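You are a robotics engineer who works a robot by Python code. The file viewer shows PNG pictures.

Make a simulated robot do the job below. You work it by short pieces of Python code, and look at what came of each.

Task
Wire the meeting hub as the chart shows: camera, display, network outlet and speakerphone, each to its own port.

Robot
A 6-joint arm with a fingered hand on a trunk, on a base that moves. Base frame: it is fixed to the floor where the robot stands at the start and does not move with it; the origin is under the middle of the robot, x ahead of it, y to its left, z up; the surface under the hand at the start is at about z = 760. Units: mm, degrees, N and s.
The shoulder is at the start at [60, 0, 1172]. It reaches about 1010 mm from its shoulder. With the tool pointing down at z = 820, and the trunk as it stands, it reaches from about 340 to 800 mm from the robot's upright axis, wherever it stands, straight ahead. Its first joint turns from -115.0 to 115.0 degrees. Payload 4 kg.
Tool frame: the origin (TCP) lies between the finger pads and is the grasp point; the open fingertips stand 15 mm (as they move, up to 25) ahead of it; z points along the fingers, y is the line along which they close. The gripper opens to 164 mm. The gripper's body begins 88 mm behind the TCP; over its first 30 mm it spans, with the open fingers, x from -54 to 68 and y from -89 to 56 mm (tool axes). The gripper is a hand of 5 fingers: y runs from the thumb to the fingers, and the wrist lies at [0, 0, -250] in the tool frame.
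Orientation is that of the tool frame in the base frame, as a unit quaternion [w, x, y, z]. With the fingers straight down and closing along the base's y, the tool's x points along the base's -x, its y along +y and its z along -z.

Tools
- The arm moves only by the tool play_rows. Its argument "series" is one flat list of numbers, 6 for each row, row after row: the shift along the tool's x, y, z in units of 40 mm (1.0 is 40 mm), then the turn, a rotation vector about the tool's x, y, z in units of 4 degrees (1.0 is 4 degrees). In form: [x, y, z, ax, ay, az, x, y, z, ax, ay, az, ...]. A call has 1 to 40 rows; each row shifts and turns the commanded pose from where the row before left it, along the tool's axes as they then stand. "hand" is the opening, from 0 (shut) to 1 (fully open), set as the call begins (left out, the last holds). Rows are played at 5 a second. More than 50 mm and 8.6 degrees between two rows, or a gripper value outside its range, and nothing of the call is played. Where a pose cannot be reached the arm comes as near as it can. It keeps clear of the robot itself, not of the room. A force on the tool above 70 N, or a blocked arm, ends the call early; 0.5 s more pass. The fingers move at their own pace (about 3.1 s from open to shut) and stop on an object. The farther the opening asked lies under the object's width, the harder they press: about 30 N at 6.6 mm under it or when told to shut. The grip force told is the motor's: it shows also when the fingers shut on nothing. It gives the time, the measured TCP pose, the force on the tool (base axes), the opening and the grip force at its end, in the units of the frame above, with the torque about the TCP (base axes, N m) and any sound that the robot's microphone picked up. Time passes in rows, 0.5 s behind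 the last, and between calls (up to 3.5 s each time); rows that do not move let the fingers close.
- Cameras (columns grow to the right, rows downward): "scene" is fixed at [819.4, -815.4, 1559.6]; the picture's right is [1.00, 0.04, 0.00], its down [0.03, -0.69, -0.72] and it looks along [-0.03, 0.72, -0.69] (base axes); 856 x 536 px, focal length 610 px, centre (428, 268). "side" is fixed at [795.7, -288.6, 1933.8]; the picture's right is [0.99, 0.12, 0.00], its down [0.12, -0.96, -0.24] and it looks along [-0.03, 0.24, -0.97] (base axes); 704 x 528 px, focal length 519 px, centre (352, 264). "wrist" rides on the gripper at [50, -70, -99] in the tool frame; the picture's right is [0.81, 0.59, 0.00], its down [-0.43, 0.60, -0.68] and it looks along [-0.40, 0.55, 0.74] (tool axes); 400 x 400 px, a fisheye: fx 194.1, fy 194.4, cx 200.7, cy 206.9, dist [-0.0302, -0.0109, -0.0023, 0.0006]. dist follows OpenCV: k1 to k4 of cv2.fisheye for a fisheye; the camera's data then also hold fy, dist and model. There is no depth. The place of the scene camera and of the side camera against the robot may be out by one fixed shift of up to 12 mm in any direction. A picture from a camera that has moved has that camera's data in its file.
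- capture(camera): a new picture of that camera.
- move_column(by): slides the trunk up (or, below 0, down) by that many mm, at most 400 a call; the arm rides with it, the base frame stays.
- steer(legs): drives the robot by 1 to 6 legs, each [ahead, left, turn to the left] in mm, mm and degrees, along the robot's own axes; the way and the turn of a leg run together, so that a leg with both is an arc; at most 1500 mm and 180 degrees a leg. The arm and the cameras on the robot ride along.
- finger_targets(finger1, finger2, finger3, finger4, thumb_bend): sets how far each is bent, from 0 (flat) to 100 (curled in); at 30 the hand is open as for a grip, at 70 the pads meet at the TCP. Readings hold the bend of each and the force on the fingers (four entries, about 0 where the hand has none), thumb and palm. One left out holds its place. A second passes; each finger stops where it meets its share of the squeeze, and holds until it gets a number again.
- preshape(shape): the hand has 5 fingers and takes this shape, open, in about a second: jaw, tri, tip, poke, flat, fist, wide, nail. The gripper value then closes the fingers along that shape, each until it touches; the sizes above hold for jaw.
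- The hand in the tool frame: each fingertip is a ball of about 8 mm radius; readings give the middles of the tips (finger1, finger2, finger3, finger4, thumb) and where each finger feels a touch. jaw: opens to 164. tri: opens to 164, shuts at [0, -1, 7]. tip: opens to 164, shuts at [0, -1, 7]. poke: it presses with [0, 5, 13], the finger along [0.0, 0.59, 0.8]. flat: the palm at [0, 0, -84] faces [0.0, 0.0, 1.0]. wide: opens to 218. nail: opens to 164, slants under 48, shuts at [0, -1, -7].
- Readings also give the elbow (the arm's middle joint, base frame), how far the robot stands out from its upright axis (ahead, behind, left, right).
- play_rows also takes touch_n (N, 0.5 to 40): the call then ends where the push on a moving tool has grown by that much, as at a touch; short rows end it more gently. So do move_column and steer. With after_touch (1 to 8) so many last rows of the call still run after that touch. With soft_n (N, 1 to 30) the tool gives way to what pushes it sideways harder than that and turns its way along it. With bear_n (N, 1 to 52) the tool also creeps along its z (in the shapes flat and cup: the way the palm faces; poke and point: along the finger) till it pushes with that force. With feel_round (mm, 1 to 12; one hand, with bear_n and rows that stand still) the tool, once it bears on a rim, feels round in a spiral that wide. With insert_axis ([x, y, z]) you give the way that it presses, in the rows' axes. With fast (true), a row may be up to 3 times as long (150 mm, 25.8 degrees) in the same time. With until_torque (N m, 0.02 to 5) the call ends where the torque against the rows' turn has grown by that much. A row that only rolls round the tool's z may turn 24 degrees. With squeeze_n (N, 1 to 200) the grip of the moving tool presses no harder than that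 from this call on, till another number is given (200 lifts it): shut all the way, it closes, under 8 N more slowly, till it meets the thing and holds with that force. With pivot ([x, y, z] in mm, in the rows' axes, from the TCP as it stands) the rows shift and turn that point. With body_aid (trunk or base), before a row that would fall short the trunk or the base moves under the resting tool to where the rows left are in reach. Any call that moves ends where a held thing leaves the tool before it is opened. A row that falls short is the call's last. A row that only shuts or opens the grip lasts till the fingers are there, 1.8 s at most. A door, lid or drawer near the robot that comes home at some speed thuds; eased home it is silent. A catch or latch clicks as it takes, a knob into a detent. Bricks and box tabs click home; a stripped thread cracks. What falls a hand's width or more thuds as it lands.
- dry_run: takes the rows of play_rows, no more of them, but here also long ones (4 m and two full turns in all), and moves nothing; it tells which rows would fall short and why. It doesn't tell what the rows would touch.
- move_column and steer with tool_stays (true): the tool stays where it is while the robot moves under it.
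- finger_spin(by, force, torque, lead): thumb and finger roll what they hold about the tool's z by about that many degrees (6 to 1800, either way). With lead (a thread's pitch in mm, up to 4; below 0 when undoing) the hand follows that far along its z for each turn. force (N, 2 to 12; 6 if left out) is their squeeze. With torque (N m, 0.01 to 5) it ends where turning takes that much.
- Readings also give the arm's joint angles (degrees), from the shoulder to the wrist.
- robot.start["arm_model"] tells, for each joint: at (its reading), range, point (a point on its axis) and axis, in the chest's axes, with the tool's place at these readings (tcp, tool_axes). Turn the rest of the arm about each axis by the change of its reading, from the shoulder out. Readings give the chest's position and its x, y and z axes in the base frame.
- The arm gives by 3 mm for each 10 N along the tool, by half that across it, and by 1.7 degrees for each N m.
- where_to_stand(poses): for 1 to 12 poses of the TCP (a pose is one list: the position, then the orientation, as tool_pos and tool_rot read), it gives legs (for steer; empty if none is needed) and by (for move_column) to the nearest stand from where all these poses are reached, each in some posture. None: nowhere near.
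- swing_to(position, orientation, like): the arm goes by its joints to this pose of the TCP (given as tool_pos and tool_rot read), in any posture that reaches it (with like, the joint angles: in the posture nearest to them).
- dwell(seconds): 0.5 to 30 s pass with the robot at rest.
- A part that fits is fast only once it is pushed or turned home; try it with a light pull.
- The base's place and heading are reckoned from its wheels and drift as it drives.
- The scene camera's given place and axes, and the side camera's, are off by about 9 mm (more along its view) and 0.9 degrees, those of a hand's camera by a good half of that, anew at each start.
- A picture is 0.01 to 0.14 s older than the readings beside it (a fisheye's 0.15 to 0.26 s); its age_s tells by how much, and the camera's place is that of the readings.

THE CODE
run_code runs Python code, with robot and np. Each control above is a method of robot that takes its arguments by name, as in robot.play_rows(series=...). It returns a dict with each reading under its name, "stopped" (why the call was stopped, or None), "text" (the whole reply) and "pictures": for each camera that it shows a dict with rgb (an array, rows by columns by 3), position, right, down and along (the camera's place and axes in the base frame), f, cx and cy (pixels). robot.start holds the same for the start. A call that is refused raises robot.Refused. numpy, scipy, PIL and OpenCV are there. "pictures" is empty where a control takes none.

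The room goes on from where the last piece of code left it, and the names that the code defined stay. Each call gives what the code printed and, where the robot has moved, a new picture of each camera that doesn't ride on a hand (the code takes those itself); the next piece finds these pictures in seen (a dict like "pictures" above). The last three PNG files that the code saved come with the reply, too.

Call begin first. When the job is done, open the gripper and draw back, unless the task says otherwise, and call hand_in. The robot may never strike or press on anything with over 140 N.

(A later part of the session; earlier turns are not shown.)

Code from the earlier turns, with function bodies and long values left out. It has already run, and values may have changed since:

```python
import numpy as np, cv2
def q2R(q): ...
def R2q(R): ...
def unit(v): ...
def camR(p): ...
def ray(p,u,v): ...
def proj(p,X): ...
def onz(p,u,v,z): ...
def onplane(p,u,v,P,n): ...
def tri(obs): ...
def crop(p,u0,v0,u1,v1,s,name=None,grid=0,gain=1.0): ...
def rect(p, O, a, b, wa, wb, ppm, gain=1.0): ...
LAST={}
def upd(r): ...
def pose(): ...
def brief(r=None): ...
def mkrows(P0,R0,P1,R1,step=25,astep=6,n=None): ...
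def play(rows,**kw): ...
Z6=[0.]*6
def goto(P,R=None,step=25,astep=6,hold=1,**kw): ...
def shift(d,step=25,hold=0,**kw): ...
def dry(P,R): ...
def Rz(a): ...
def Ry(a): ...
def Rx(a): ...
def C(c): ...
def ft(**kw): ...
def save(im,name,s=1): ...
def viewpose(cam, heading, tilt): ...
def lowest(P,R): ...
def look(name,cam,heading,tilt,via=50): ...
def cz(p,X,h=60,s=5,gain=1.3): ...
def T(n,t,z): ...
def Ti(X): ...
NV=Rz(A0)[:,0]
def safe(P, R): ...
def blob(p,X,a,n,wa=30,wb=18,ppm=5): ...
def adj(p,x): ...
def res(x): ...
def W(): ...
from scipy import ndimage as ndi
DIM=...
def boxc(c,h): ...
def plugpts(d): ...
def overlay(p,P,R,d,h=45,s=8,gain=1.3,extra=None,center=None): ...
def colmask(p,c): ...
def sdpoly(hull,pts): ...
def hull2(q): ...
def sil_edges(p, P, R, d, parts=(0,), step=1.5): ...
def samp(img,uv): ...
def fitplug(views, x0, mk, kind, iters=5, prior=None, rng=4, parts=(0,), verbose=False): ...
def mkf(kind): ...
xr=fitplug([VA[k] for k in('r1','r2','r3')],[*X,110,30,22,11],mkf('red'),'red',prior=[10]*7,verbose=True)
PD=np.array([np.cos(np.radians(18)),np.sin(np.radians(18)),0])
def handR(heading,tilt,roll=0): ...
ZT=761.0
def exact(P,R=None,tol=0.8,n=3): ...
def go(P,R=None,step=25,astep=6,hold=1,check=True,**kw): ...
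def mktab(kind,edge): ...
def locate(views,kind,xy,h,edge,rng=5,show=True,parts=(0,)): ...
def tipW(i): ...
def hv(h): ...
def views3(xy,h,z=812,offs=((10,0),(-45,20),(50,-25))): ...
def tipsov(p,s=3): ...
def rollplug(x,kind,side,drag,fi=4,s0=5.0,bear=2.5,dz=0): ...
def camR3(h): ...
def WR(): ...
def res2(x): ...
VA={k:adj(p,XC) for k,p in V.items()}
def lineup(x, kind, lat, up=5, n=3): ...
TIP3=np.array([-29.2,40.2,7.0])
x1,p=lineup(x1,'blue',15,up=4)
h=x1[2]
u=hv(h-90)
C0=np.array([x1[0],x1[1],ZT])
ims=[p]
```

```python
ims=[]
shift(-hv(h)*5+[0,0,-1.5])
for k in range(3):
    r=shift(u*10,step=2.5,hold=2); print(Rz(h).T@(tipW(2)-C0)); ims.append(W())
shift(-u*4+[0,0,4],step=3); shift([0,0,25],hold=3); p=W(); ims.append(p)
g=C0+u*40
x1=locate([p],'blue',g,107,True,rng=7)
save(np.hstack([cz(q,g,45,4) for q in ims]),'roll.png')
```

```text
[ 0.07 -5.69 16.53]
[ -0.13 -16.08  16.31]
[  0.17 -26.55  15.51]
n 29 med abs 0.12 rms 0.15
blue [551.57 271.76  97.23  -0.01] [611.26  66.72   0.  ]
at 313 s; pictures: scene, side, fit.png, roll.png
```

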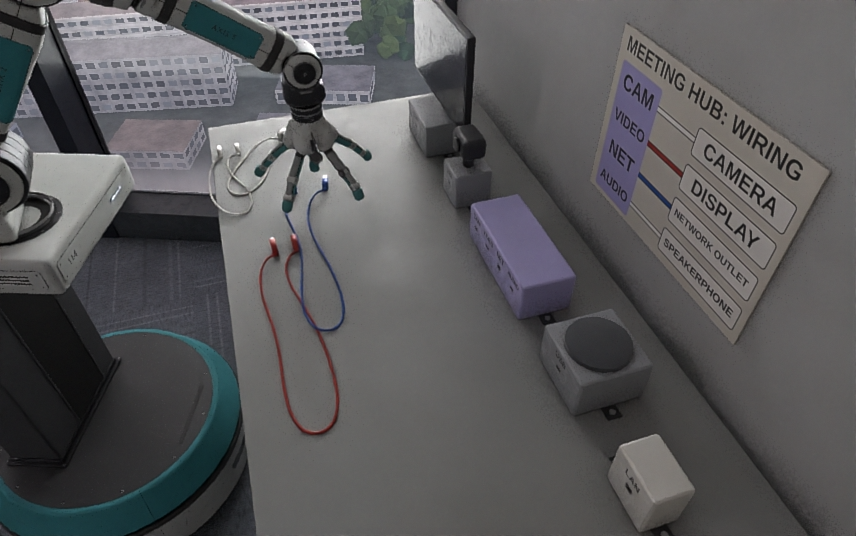

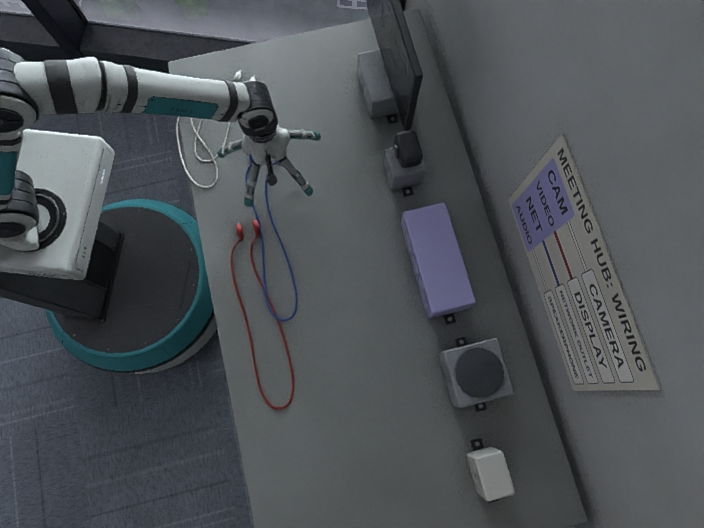

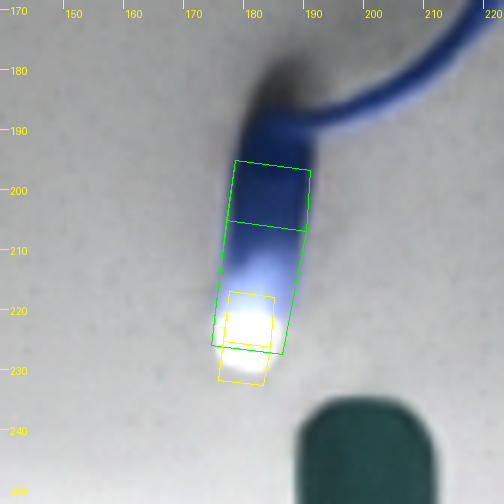

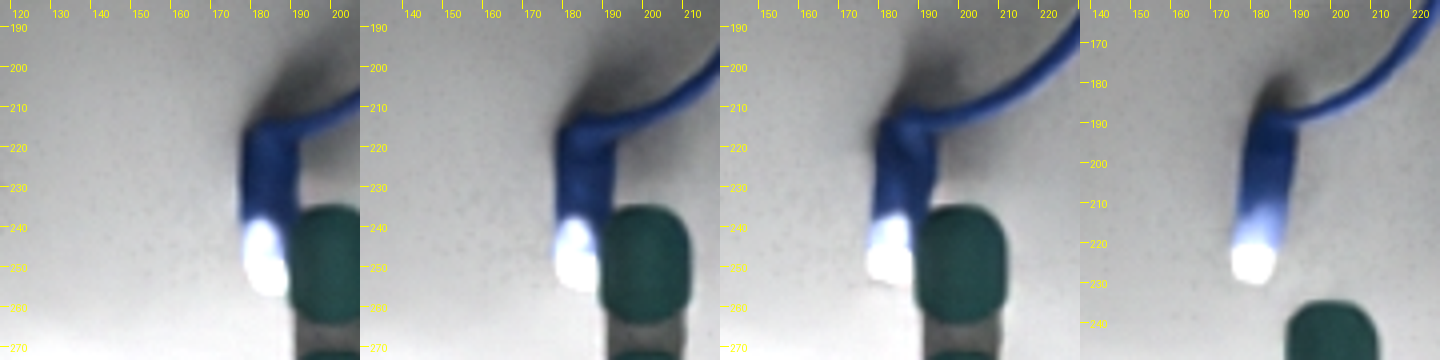

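```python
shift([0,0,20])
go(np.r_[x1[:2],830],handR(97,0))
for i in range(2): ft(finger3=60,thumb_bend=60)
print(LAST['fingertips'])
vs=views3(x1,97,z=805,offs=((35,-20),(0,-12)))
x1=locate(vs,'blue',x1,97,True)
def pinchP(x,R,r,zc,along=0):
    # TCP so that the pinch centre (tips at radius r) lies at the plug centre + along, zc over the table
    c=-PD*r*0.309+[0,0,7.0]
    return np.array([x[0],x[1],ZT+zc])+hv(x[2])*along-R@c
R=handR(x1[2],0); P=pinchP(x1,R,15,9.5)
go(P+[0,0,15],R); exact(P+[0,0,15],R); go(P,step=5); exact(P); a=W(); brief()
play([Z6],squeeze_n=10)
for i in range(3):
    r=ft(finger3=76,thumb_bend=76); brief(); print(r['bend'],r['fingertips'][2],r['fingertips'][4])
b=W(); print(r['text'])
save(np.hstack([cz(q,[x1[0],x1[1],768],50,7) for q in (a,b)]),'c.png')
```

```text
[[111.3, -36.0, -10.1], [68.9, 95.0, -11.2], [-16.8, 23.8, 7.4], [-111.9, -36.5, -10.6], [-0.1, -28.9, 6.8]]
n 101 med abs 0.29 rms 0.27
blue [555.07 265.32  97.69  -3.66] [612.34  59.48   0.  ]
t 328.4 pos [554.0, 270.3, 777.5] F [0.1, 0.2, -0.4] T [0.0, 0.0, -0.01] w 97.6 gf 0.2 ff [0.1, 0.1, 0.1, 0.0, 0.1, 0.1] stop None []
t 330.0 pos [553.8, 270.4, 777.6] F [0.09, 0.06, 0.24] T [-0.01, 0.02, -0.01] w 99.9 gf 0.1 ff [0.1, 0.0, 0.2, 0.0, 0.2, 0.1] stop None []
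[5.0, 0.0, 65.0, 0.0, 68.0] [-9.9, 14.6, 7.8] [0.9, -10.5, 5.4]
t 331.1 pos [554.0, 270.5, 777.7] F [-0.28, 0.01, 0.59] T [0.0, -0.02, -0.03] w 101.5 gf 5.7 ff [0.1, 0.1, 5.6, 0.0, 5.5, 0.0] stop None []
[5.0, 0.0, 64.0, 0.0, 72.0] [-11.2, 17.7, 8.7] [-0.2, -4.0, 4.4]
t 332.0 pos [553.7, 269.8, 778.1] F [-0.09, 0.26, 1.28] T [-0.02, -0.02, 0.02] w 102.7 gf 8.2 ff [0.0, 0.0, 9.4, 0.1, 7.3, 0.1] stop None []
[5.0, 0.0, 61.0, 0.0, 77.0] [-12.8, 19.8, 9.1] [0.4, 2.9, 0.7]
time_s: 332.0
tool_pos: [553.7, 269.8, 778.1]
tool_rot: [0.003, 0.533, 0.846, 0.002]
ft_force: [-1.1, -0.5, 2.2]
mean force: [-0.09, 0.26, 1.28]
wrist_torque: [-0.02, -0.02, 0.02]
grip_width: 102.7
gripper_force: 8.2
shape: fingers
bend: [5.0, 0.0, 61.0, 0.0, 77.0]
finger forces: [0.0, 0.0, 9.4, 0.1, 7.3, 0.1]
fingertips: [[111.3, -36.0, -10.1], [68.9, 95.0, -11.2], [-12.8, 19.8, 9.1], [-111.9, -36.5, -10.6], [0.4, 2.9, 0.7]]
touch: [-, -, [-10.9, 15.8, 9.6], -, [-4.3, 5.2, 6.6]]
joint angles: [-28.6, 31.8, 0.0, 96.7, -0.2, 51.1, 3.0]
elbow: [254.6, 107.8, 1250.4]
trunk travel left (down, up): [-500.0, 490.0]
robot x, y, heading: [-0.8, 3.1, 0.2]
stands out: [622.0, 308.0, 386.0, 308.0]
chest position: [1.2, 1.8, 971.5]
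chest axes: [[1.0, 0.0, -0.0013], [0.0, 1.0, -0.0018], [0.0013, 0.0018, 1.0]]
at 332 s; pictures: scene, side, fit.png, c.png
```

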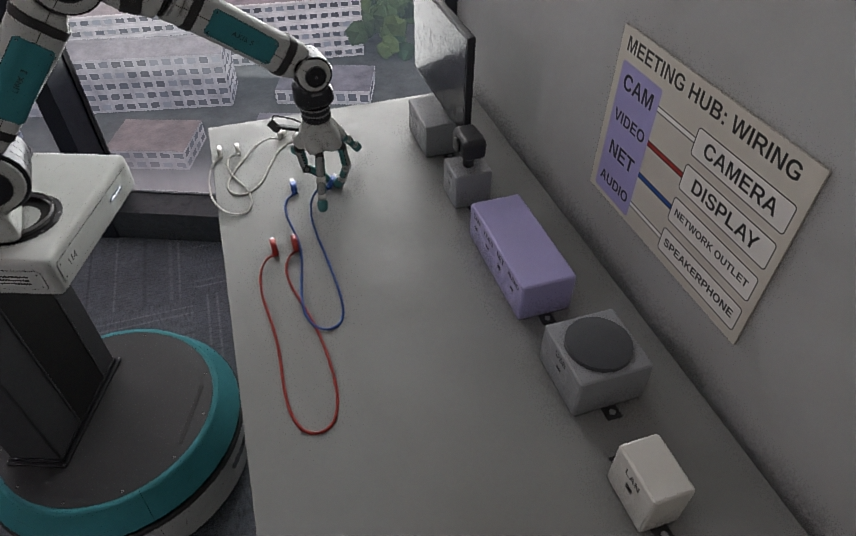

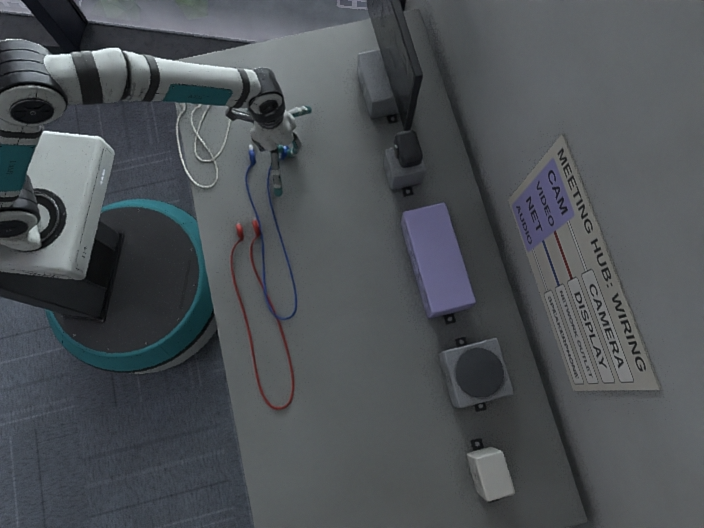

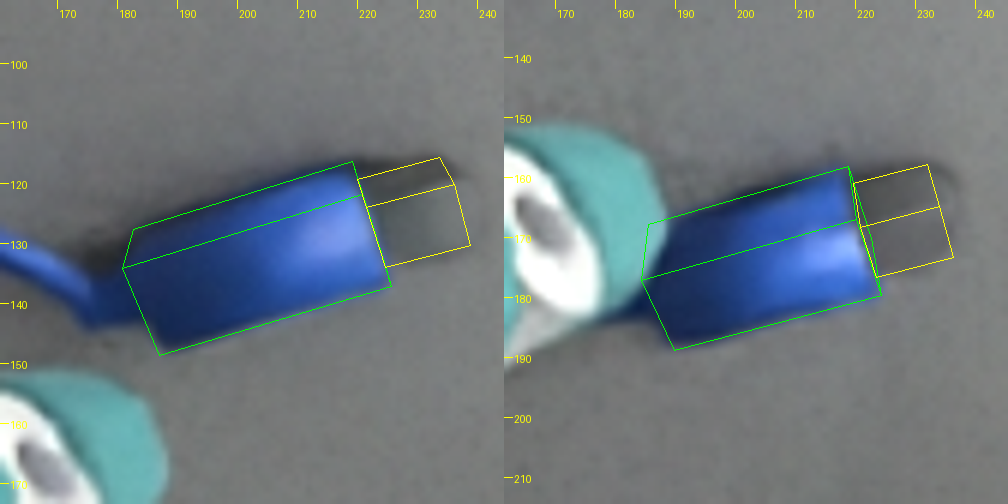

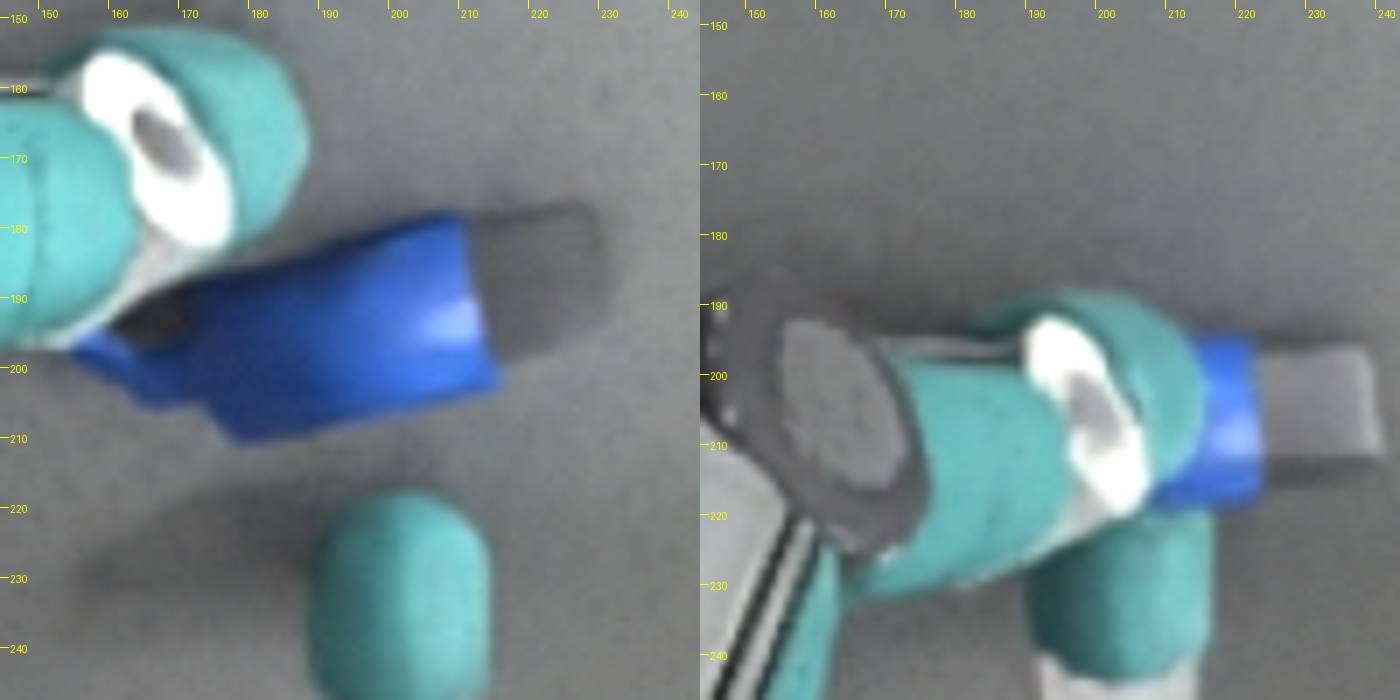

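```python
ims=[]
r=ft(thumb_bend=80); brief(); print(r['bend'],r['fingertips'][2],r['fingertips'][4]); ims.append(W())
r=ft(finger3=55); brief(); print(r['bend'],r['fingertips'][2],r['fingertips'][4]); ims.append(W())
shift([0,0,25],step=6,hold=1); ft(thumb_bend=55); ft(thumb_bend=55); ims.append(W())
save(np.hstack([cz(q,[x1[0]+10,x1[1],768],45,6) for q in ims]),'c.png')
```

```text
t 333.0 pos [554.4, 269.1, 779.8] F [-1.16, 0.15, 2.88] T [-0.02, -0.09, -0.03] w 104.7 gf 11.3 ff [0.1, 0.1, 13.5, 0.0, 8.9, 0.0] stop None []
[5.0, 0.0, 60.0, 0.0, 81.0] [-13.3, 23.1, 11.2] [-0.8, 8.1, -3.9]
t 334.4 pos [554.9, 268.9, 779.3] F [-0.97, 0.14, 3.56] T [-0.03, -0.12, -0.02] w 104.6 gf 2.2 ff [0.0, 0.1, 4.0, 0.1, 0.1, 0.0] stop None []
[5.0, 0.0, 58.0, 0.0, 81.0] [-16.4, 25.7, 10.0] [-0.6, 7.5, -3.7]
at 339 s; pictures: scene, side, c.png
```

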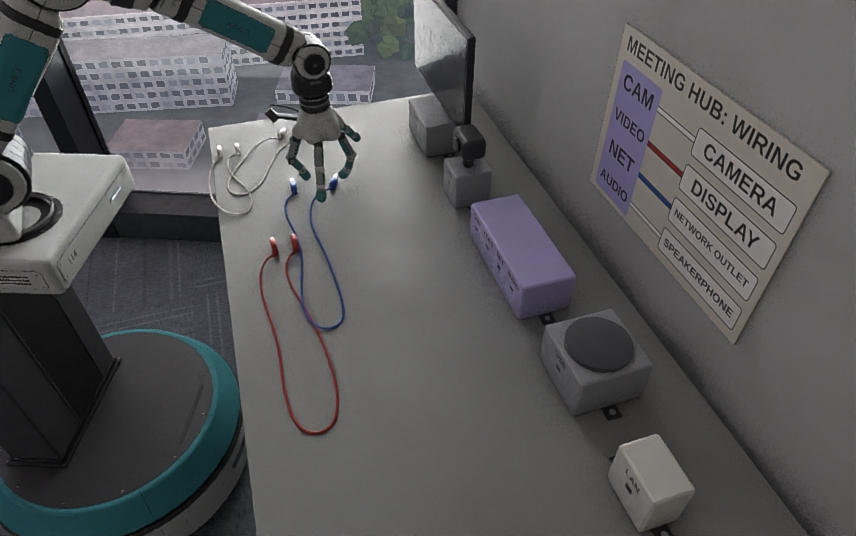

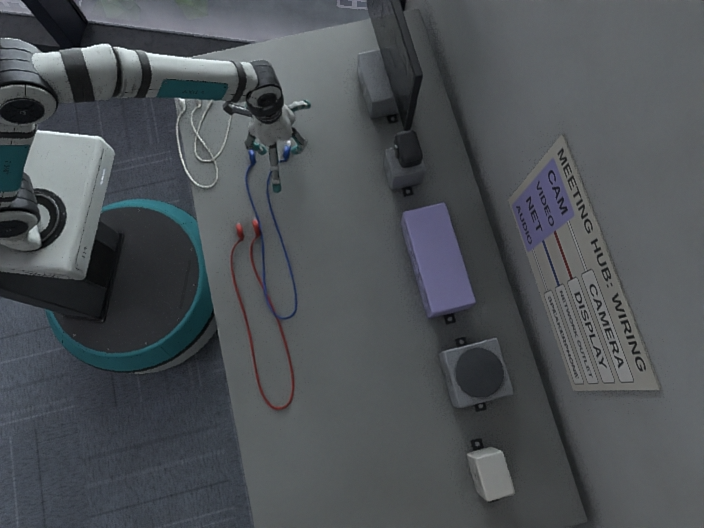

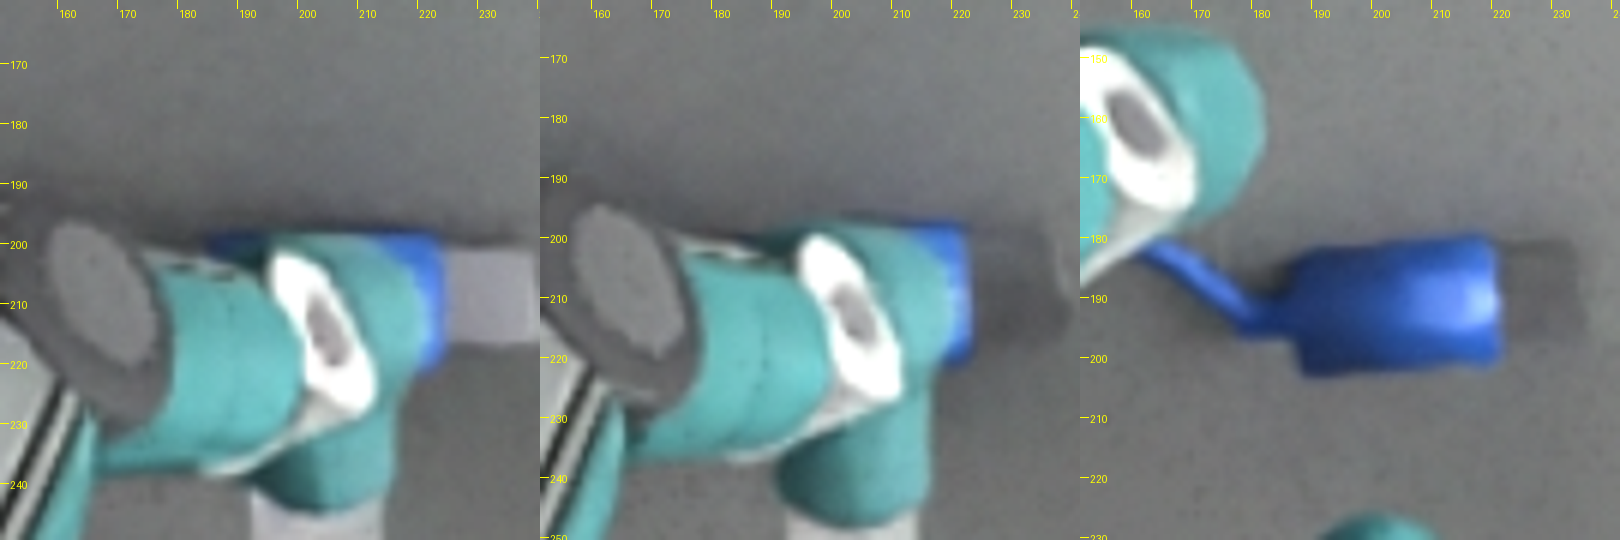

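```python
def state(vs,kind,xy,h,rng=6):
    d=DIM[kind]
    def mk(x,p):
        dd=dict(d); dd['Wd'],dd['H']=x[4],x[5]
        if x[4]<x[5]: dd['tw'],dd['th']=d['th'],d['tw']
        return np.array([x[0],x[1],ZT+x[3]+x[5]/2]),Rz(x[2]),dd
    m=(d['Wd']+d['H'])/2
    x=fitplug(vs,[xy[0],xy[1],h,0,m,m],mk,kind,prior=[20,20,20,1,10,10],rng=rng,iters=7,verbose=True)
    save(np.hstack([overlay(p,*mk(x,p),h=42,s=6) for p in vs]),'fit.png'); print('x,y,h,dz,width,height',x); return x
def guess(p,kind,near,z=768,rad=45):
    m=colmask(p,kind); m=m>0.45*np.percentile(m[m>10],90); m=ndi.binary_opening(m,np.ones((9,9)))
    lab,k=ndi.label(m); best=None
    for j in range(1,k+1):
        ys,xs=np.nonzero(lab==j); X=onz(p,xs.mean(),ys.mean(),z); e=np.linalg.norm(X[:2]-np.array(near[:2]))
        if best is None or e<best[0]: best=(e,X)
    return best[1]
g=guess(ims[-1],'blue',x1); print(g)
vs=views3(g,97,z=805,offs=((85,-20),(40,-20),(-20,-15)))
xs=state(vs,'blue',g,85)
```

```text
[571.67 270.37 768.  ]
n 165 med abs 0.55 rms 0.65
x,y,h,dz,width,height [571.81 269.78  86.34   0.43  12.14  12.06]
at 343 s; pictures: scene, side, fit.png
```

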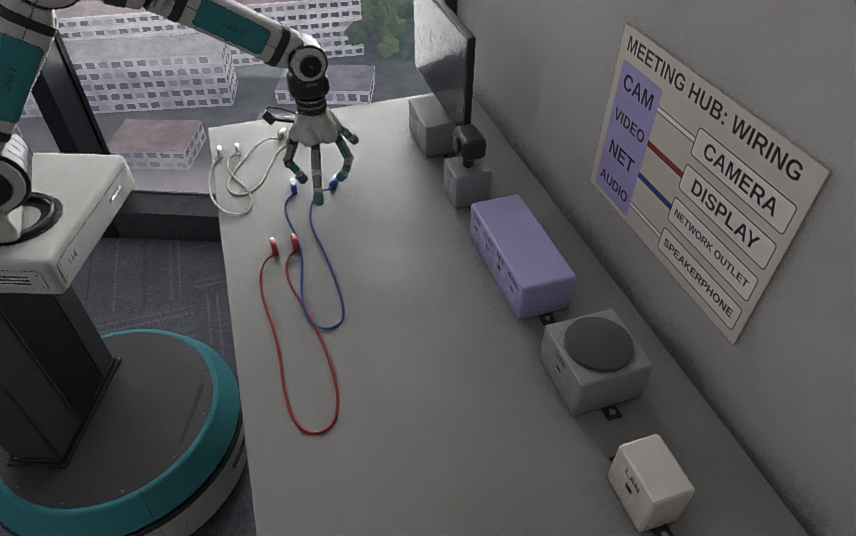

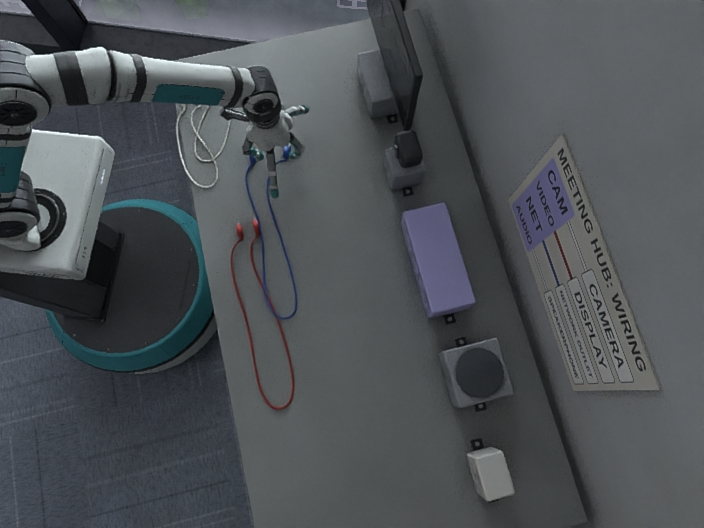

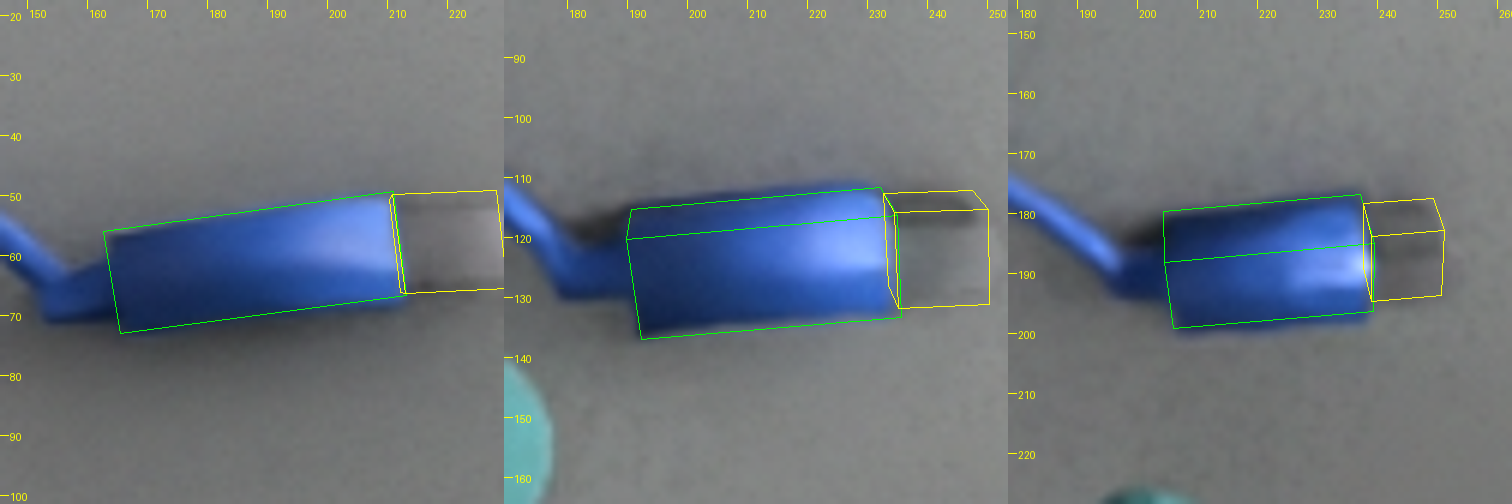

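```python
shift([0,0,40])
for i in range(2): ft(thumb_bend=0,finger3=50)
go(np.r_[xr[:2],850]-hv(110)*45,handR(110,0)); go(np.r_[xr[:2],825]-hv(110)*45,camR3(110),hold=4)
p=W(); xr1=locate([VA['r2'],VA['r3'],p],'red',xr,110,True)
xr1,p=lineup(xr1,'red',-19,up=4)
h=xr1[2]; u=hv(h+90); C0=np.array([xr1[0],xr1[1],ZT]); ims=[p]
r=shift([0,0,-12],step=1.5,touch_n=3,hold=1); brief(); print(Rz(h).T@(tipW(2)-C0))
for k in range(3):
    r=shift(u*7,step=1.5,hold=2); print(Rz(h).T@(tipW(2)-C0)); ims.append(W())
save(np.hstack([cz(q,C0+[0,0,10],40,5) for q in ims]),'roll.png')
```

```text
n 157 med abs 0.18 rms 0.43
red [489.11  53.78 110.29   0.17] [ 478.   -116.75    0.  ]
err [ 0.89  0.46 -2.  ] [488.48  53.1  109.97  -0.  ]
t 357.8 pos [523.5, 15.2, 789.8] F [-0.3, 0.2, -0.3] T [-0.01, -0.03, -0.02] w 123.6 gf 0.1 ff [0.0, 0.0, 0.1, 0.1, 0.0, 0.1] stop None []
[  2.42 -19.24  21.9 ]
[  2.55 -14.19  22.4 ]
[ 3.98 -7.04 22.8 ]
[ 2.41  0.34 21.4 ]
at 363 s; pictures: scene, side, fit.png, roll.png
```

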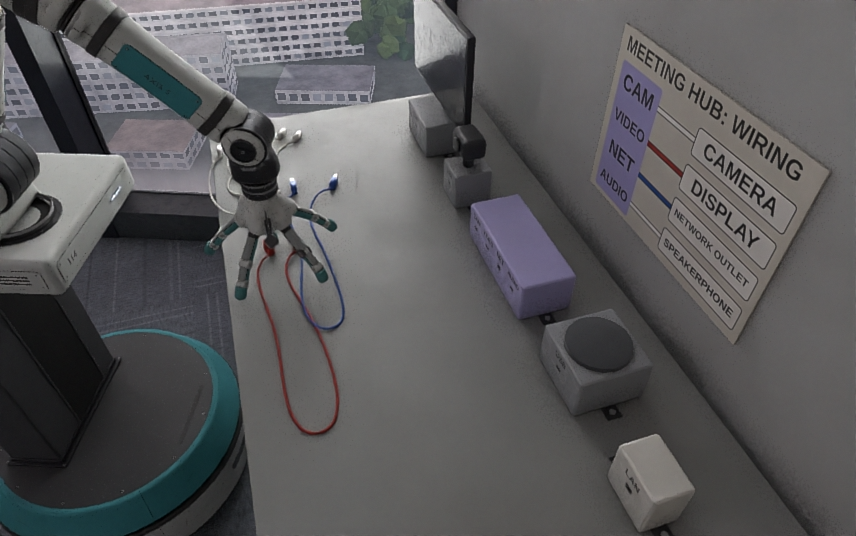

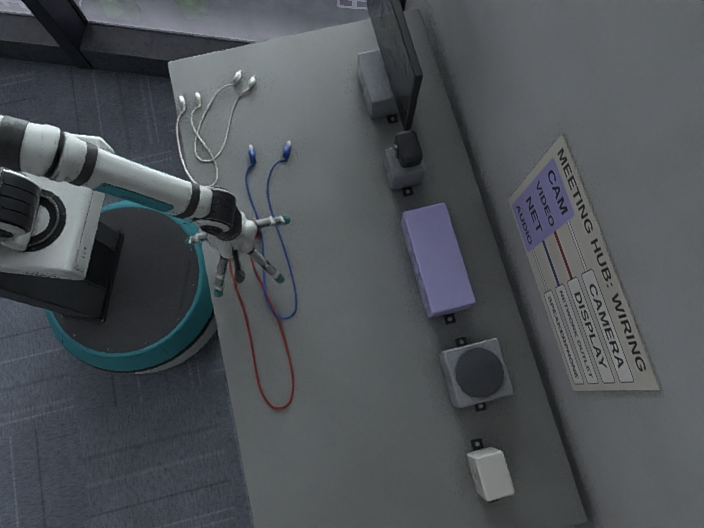

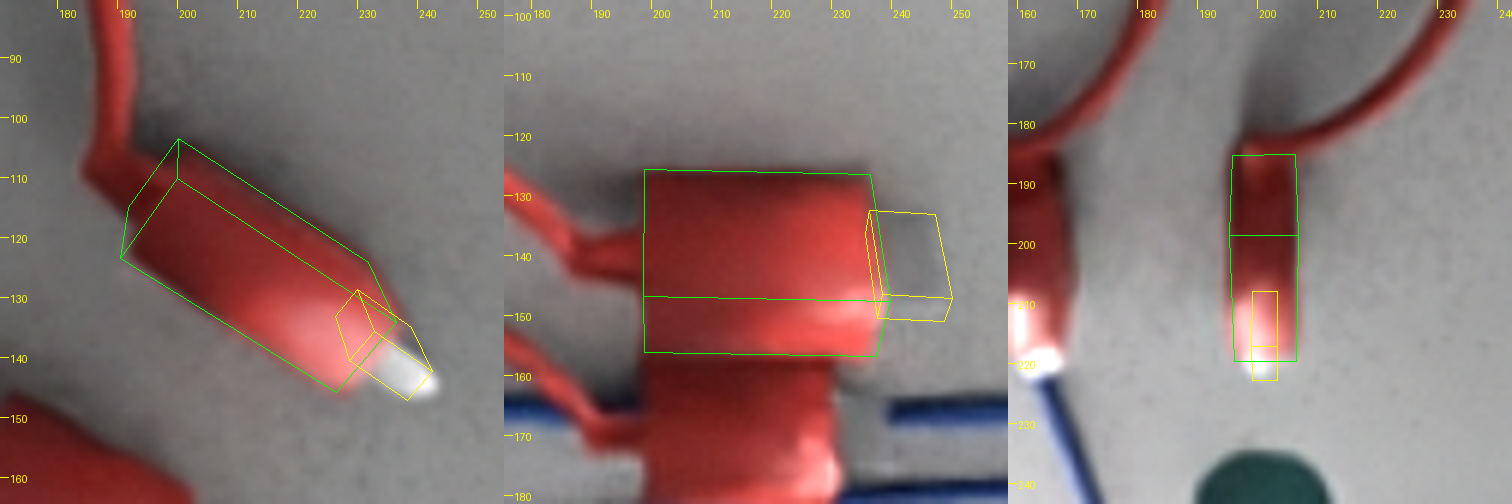

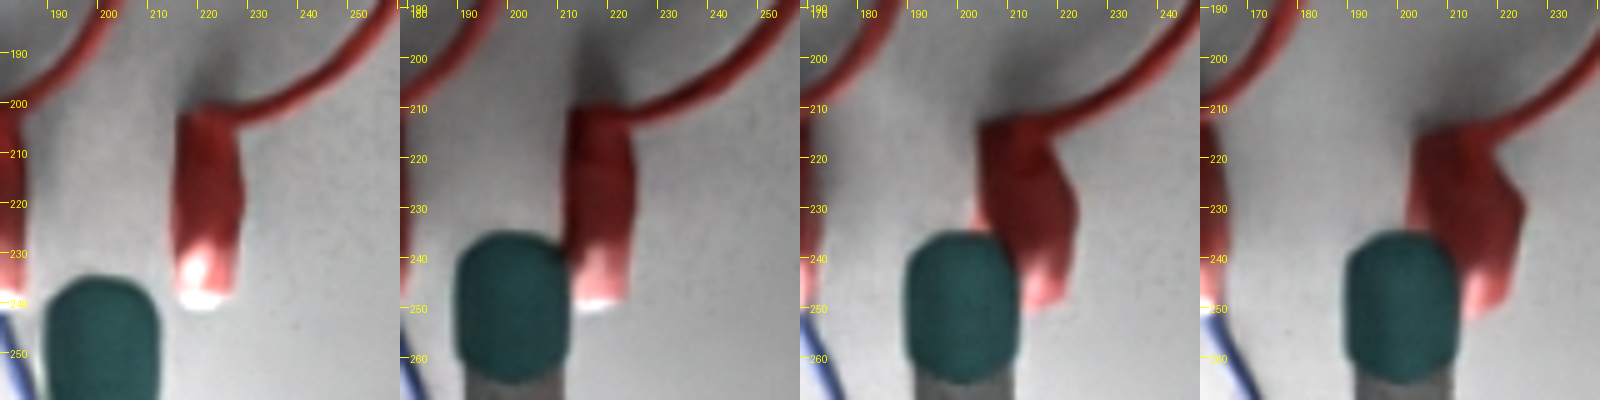

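```python
ims=[]
for d in ((6,-1),(4,-2),(1,-1.5)):
    r=shift(u*d[0]+[0,0,d[1]],step=1.5,hold=2); print(Rz(h).T@(tipW(2)-C0),r['ft_force'],r['finger forces']); ims.append(W())
shift([0,0,20],step=4,hold=4); ims.append(W())
save(np.hstack([cz(q,C0+u*15+[0,0,10],40,5) for q in ims]),'roll.png')
```

```text
[ 2.75  5.96 21.2 ] [0.5, 0.2, -0.2] [0.0, 0.1, 0.0, 0.0, 0.1, 0.0]
[ 2.69  9.91 18.9 ] [-0.3, 0.2, 0.1] [0.0, 0.1, 0.0, 0.0, 0.0, 0.1]
[ 2.97 10.67 17.8 ] [0.3, 0.2, -0.2] [0.1, 0.0, 0.1, 0.0, 0.1, 0.1]
at 368 s; pictures: scene, side, roll.png
```

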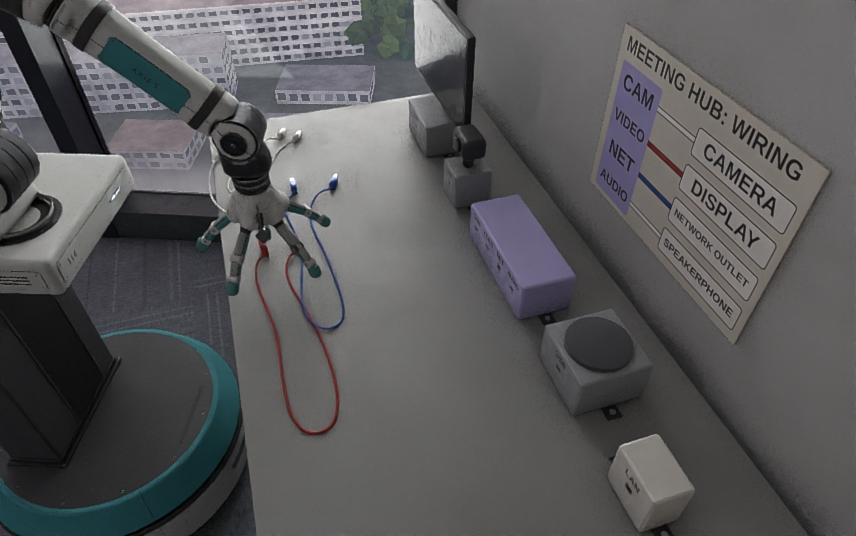

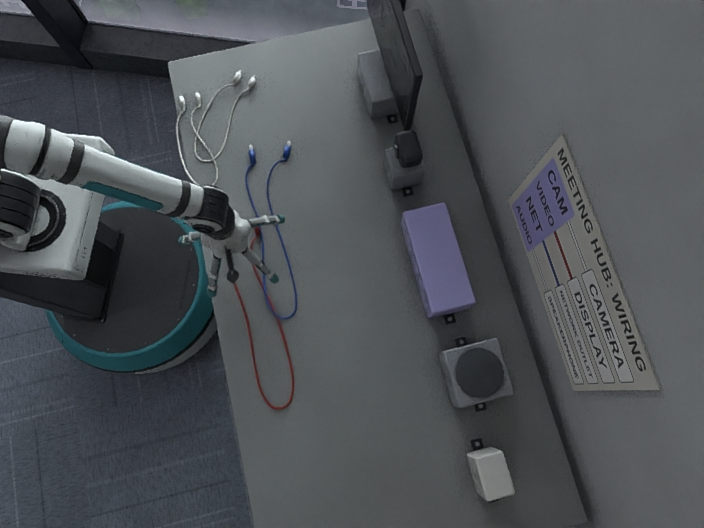

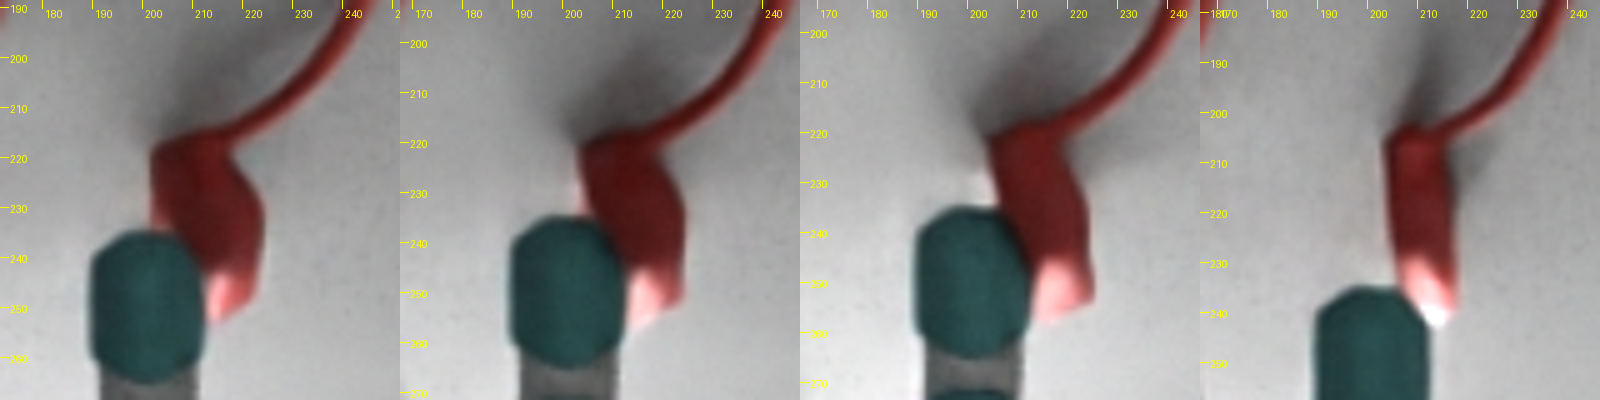

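```python
p=W(); g=guess(p,'red',C0+u*15,771); xr1=locate([p],'red',g,118,True,rng=7)
go(np.r_[xr1[:2],815]-hv(xr1[2])*45,camR3(xr1[2]),hold=3)
xr1,p=lineup(xr1,'red',19,up=4)
h=xr1[2]; u=hv(h-90); C0=np.array([xr1[0],xr1[1],ZT]); ims=[]
r=shift([0,0,-10]-hv(h)*2,step=1.5,touch_n=3,hold=1); print(Rz(h).T@(tipW(2)-C0))
for d in ((14,0),(6,0),(6,-1)):
    r=shift(u*d[0]+[0,0,d[1]],step=2,hold=2); print(Rz(h).T@(tipW(2)-C0)); ims.append(W())
shift([0,0,20],step=4,hold=4); ims.append(W())
save(np.hstack([cz(q,C0+u*10+[0,0,10],40,5) for q in ims]),'roll.png')
```

```text
n 38 med abs 0.14 rms 0.21
red [468.99  51.56 118.55   0.  ] [ 458.35 -111.95    0.  ]
err [-0.17  0.63 -0.39] [468.82  50.05 118.5    0.  ]
[ 1.29 22.15 24.89]
[ 1.56  7.78 23.89]
[ 0.83  2.03 24.29]
[-0.   -5.37 25.29]
at 381 s; pictures: scene, side, fit.png, roll.png
```

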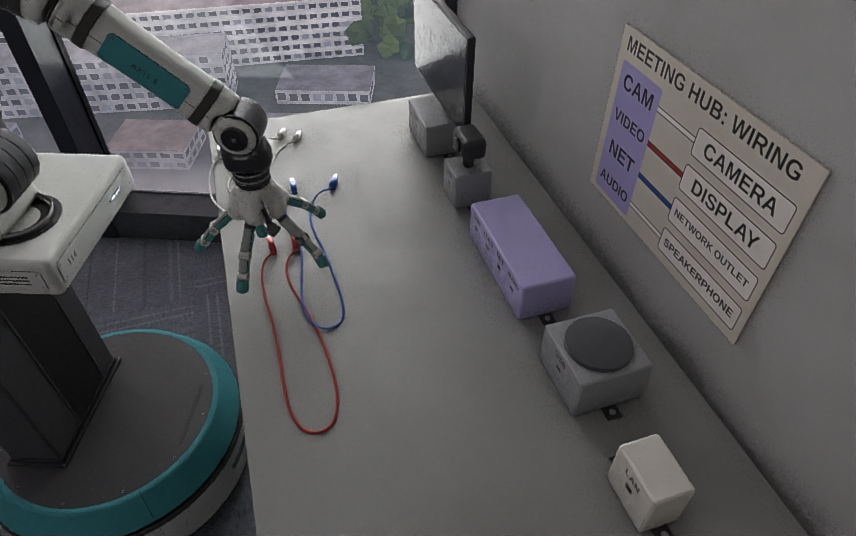

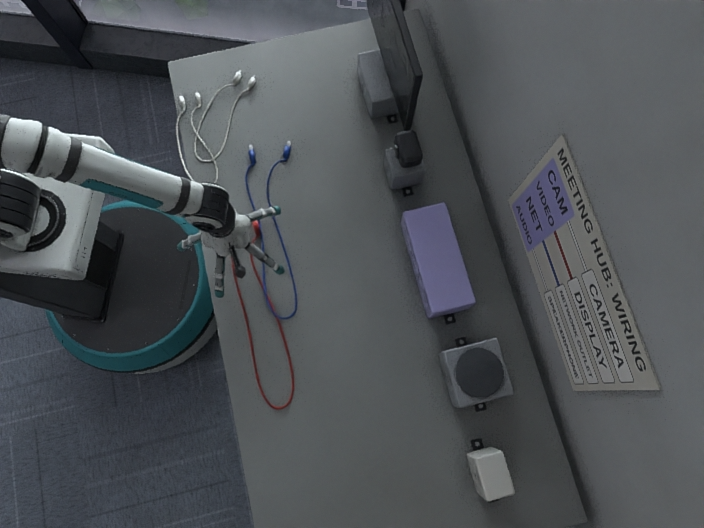

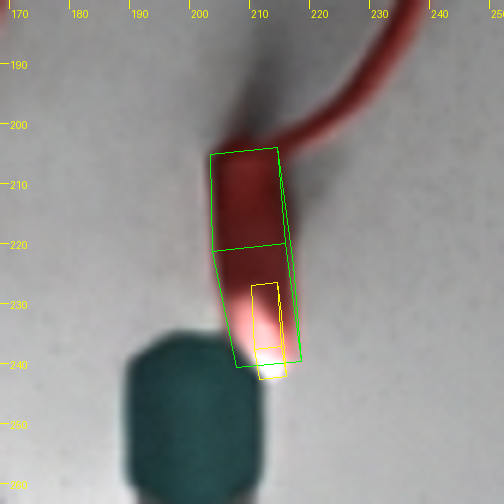

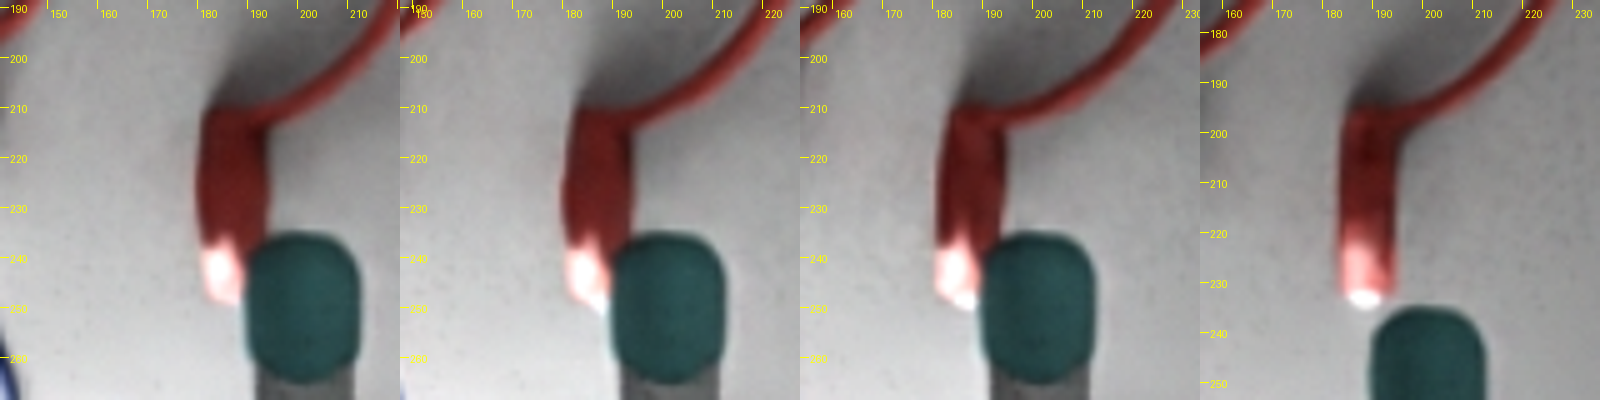

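```python
p=W()
def toolcam(p):
    q=dict(p); q['position']=p['R'].T@(p['position']-p['P'])
    for k in('right','down','along'): q[k]=p['R'].T@p[k]
    return q
TC=toolcam(p); print(TC['position'],TC['along'])
for nm,uv in dict(pipflat=(138,430),dipflat=(143,243),pip57=(330,482),dip57=(468,466),mcp=(270,1000)).items():
    print(nm,onplane(TC,uv[0]/3-.5,uv[1]/3-.5,[10,0,0],[1,0,0]))
n1=np.array([-0.309,-0.951,0]); r1=np.array([.951,-.309,0])
for nm,uv in dict(pipflat=(1081/3,436/3),dipflat=(1040/3,253/3),mcp=(920/3,985/3),pip90=((1283-800)/2,410/2),dip90=((1197-800)/2,443/2)).items():
    X=onplane(TC,uv[0]-.5,uv[1]-.5,n1*10,n1); print('f1',nm,X@r1,X[2])
r4=np.array([-.951,-.309,0]); n4=np.array([0.309,-0.951,0])
for nm,uv in dict(pip100=(283/2,520/2),dip100=(403/2,486/2)).items():
    X=onplane(TC,uv[0]-.5,uv[1]-.5,n4*10,n4); print('f4',nm,X@r4,X[2])
```

```text
[ 47.35 -68.44 -94.49] [-0.4   0.55  0.74]
pipflat [ 10.   -81.96 -59.29]
dipflat [  10.   -104.14  -39.87]
pip57 [ 10.   -64.12 -45.85]
dip57 [ 10.   -49.56 -21.25]
mcp [ 10.   -52.58 -91.78]
f1 pipflat 81.42253286286488 -58.04238570935281
f1 dipflat 101.53870755571349 -32.959497943416416
f1 mcp 48.12485543597958 -89.94900584313437
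f1 pip90 36.52095383320431 -41.20667682228278
f1 dip90 8.668159579127979 -28.39564331336011
f4 pip100 30.69643310398079 -43.947127001636886
f4 dip100 -1.6527657034073133 -39.57803803651537
at 381 s; pictures: none, as the robot has not moved
```

```python
shift([0,0,40])
go(T(700,-100,840),camR3(110)); 
def ftest(bend):
    for i in range(3): ft(finger3=bend)
    P,R=pose(); go(T(700,-100,ZT+8+LAST['fingertips'][2][2]+6)); t0=np.array(LAST['fingertips'][2])
    r=shift([0,0,-14],step=1,touch_n=2.5)
    r=play([Z6]*6,bear_n=4); print('bend',bend,'F',Ti(r['mean force']),'defl',np.array(r['fingertips'][2])-t0,'h',tipW(2)[2]-ZT,r.get('touch'))
    for k in range(4):
        r=shift(NV*3,step=1,hold=3); print('  F',Ti(r['mean force']),'defl',np.array(r['fingertips'][2])-t0,Ti(tipW(2)))
    shift([0,0,25])
ftest(50); ftest(30); ftest(68)
```

```text
bend 50 F [ 0.26 -0.3   3.42] defl [-0.2 -0.8  0.9] h 7.005949697033884 [None, None, [-29.4, 40.5, 16.3], None, None]
  F [-1.5  -0.07  4.71] defl [1.8 0.  0. ] [701.87 -48.2  768.41]
  F [-1.26  0.81  4.6 ] defl [ 1.5  0.7 -1. ] [704.21 -48.76 768.91]
  F [-1.09 -0.58  4.15] defl [ 1.5  0.7 -1. ] [706.69 -49.03 769.92]
  F [-1.41  0.44  3.42] defl [ 2.7  0.5 -0.5] [707.94 -48.43 769.29]
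bend 30 F [ 0.19 -1.32  2.07] defl [-3.3  7.3 -2.5] h 5.994673226269242 [None, None, [-56.9, 79.3, 10.8], None, None]
  F [-0.15 -0.22  0.23] defl [-4.8  9.3 -3.3] [701.02  -1.54 767.29]
  F [0.01 0.29 0.06] defl [-5.4 10.3 -4.9] [706.66  -0.99 768.82]
  F [0.23 0.29 0.05] defl [-5.4 10.3 -4.9] [705.98  -0.52 768.32]
  F [ 0.12  0.16 -0.17] defl [-5.4 10.3 -4.9] [710.34   1.51 768.02]
bend 68 F [-0.16  0.    3.07] defl [ 0.7  0.1 -0.3] h 8.254726187023039 [None, None, [-6.6, 8.9, 15.3], None, None]
  F [-0.85 -0.17  1.85] defl [ 0.7  0.1 -0.3] [701.01 -87.22 769.15]
  F [-0.76  0.39  3.25] defl [ 0.7  0.1 -0.3] [703.28 -87.41 769.15]
  F [-1.08  0.35  3.41] defl [ 0.7  0.1 -0.3] [707.36 -88.78 767.25]
  F [-1.47  0.29  4.23] defl [1.2 0.  0.1] [709.22 -88.89 768.78]
at 431 s; pictures: scene, side
```

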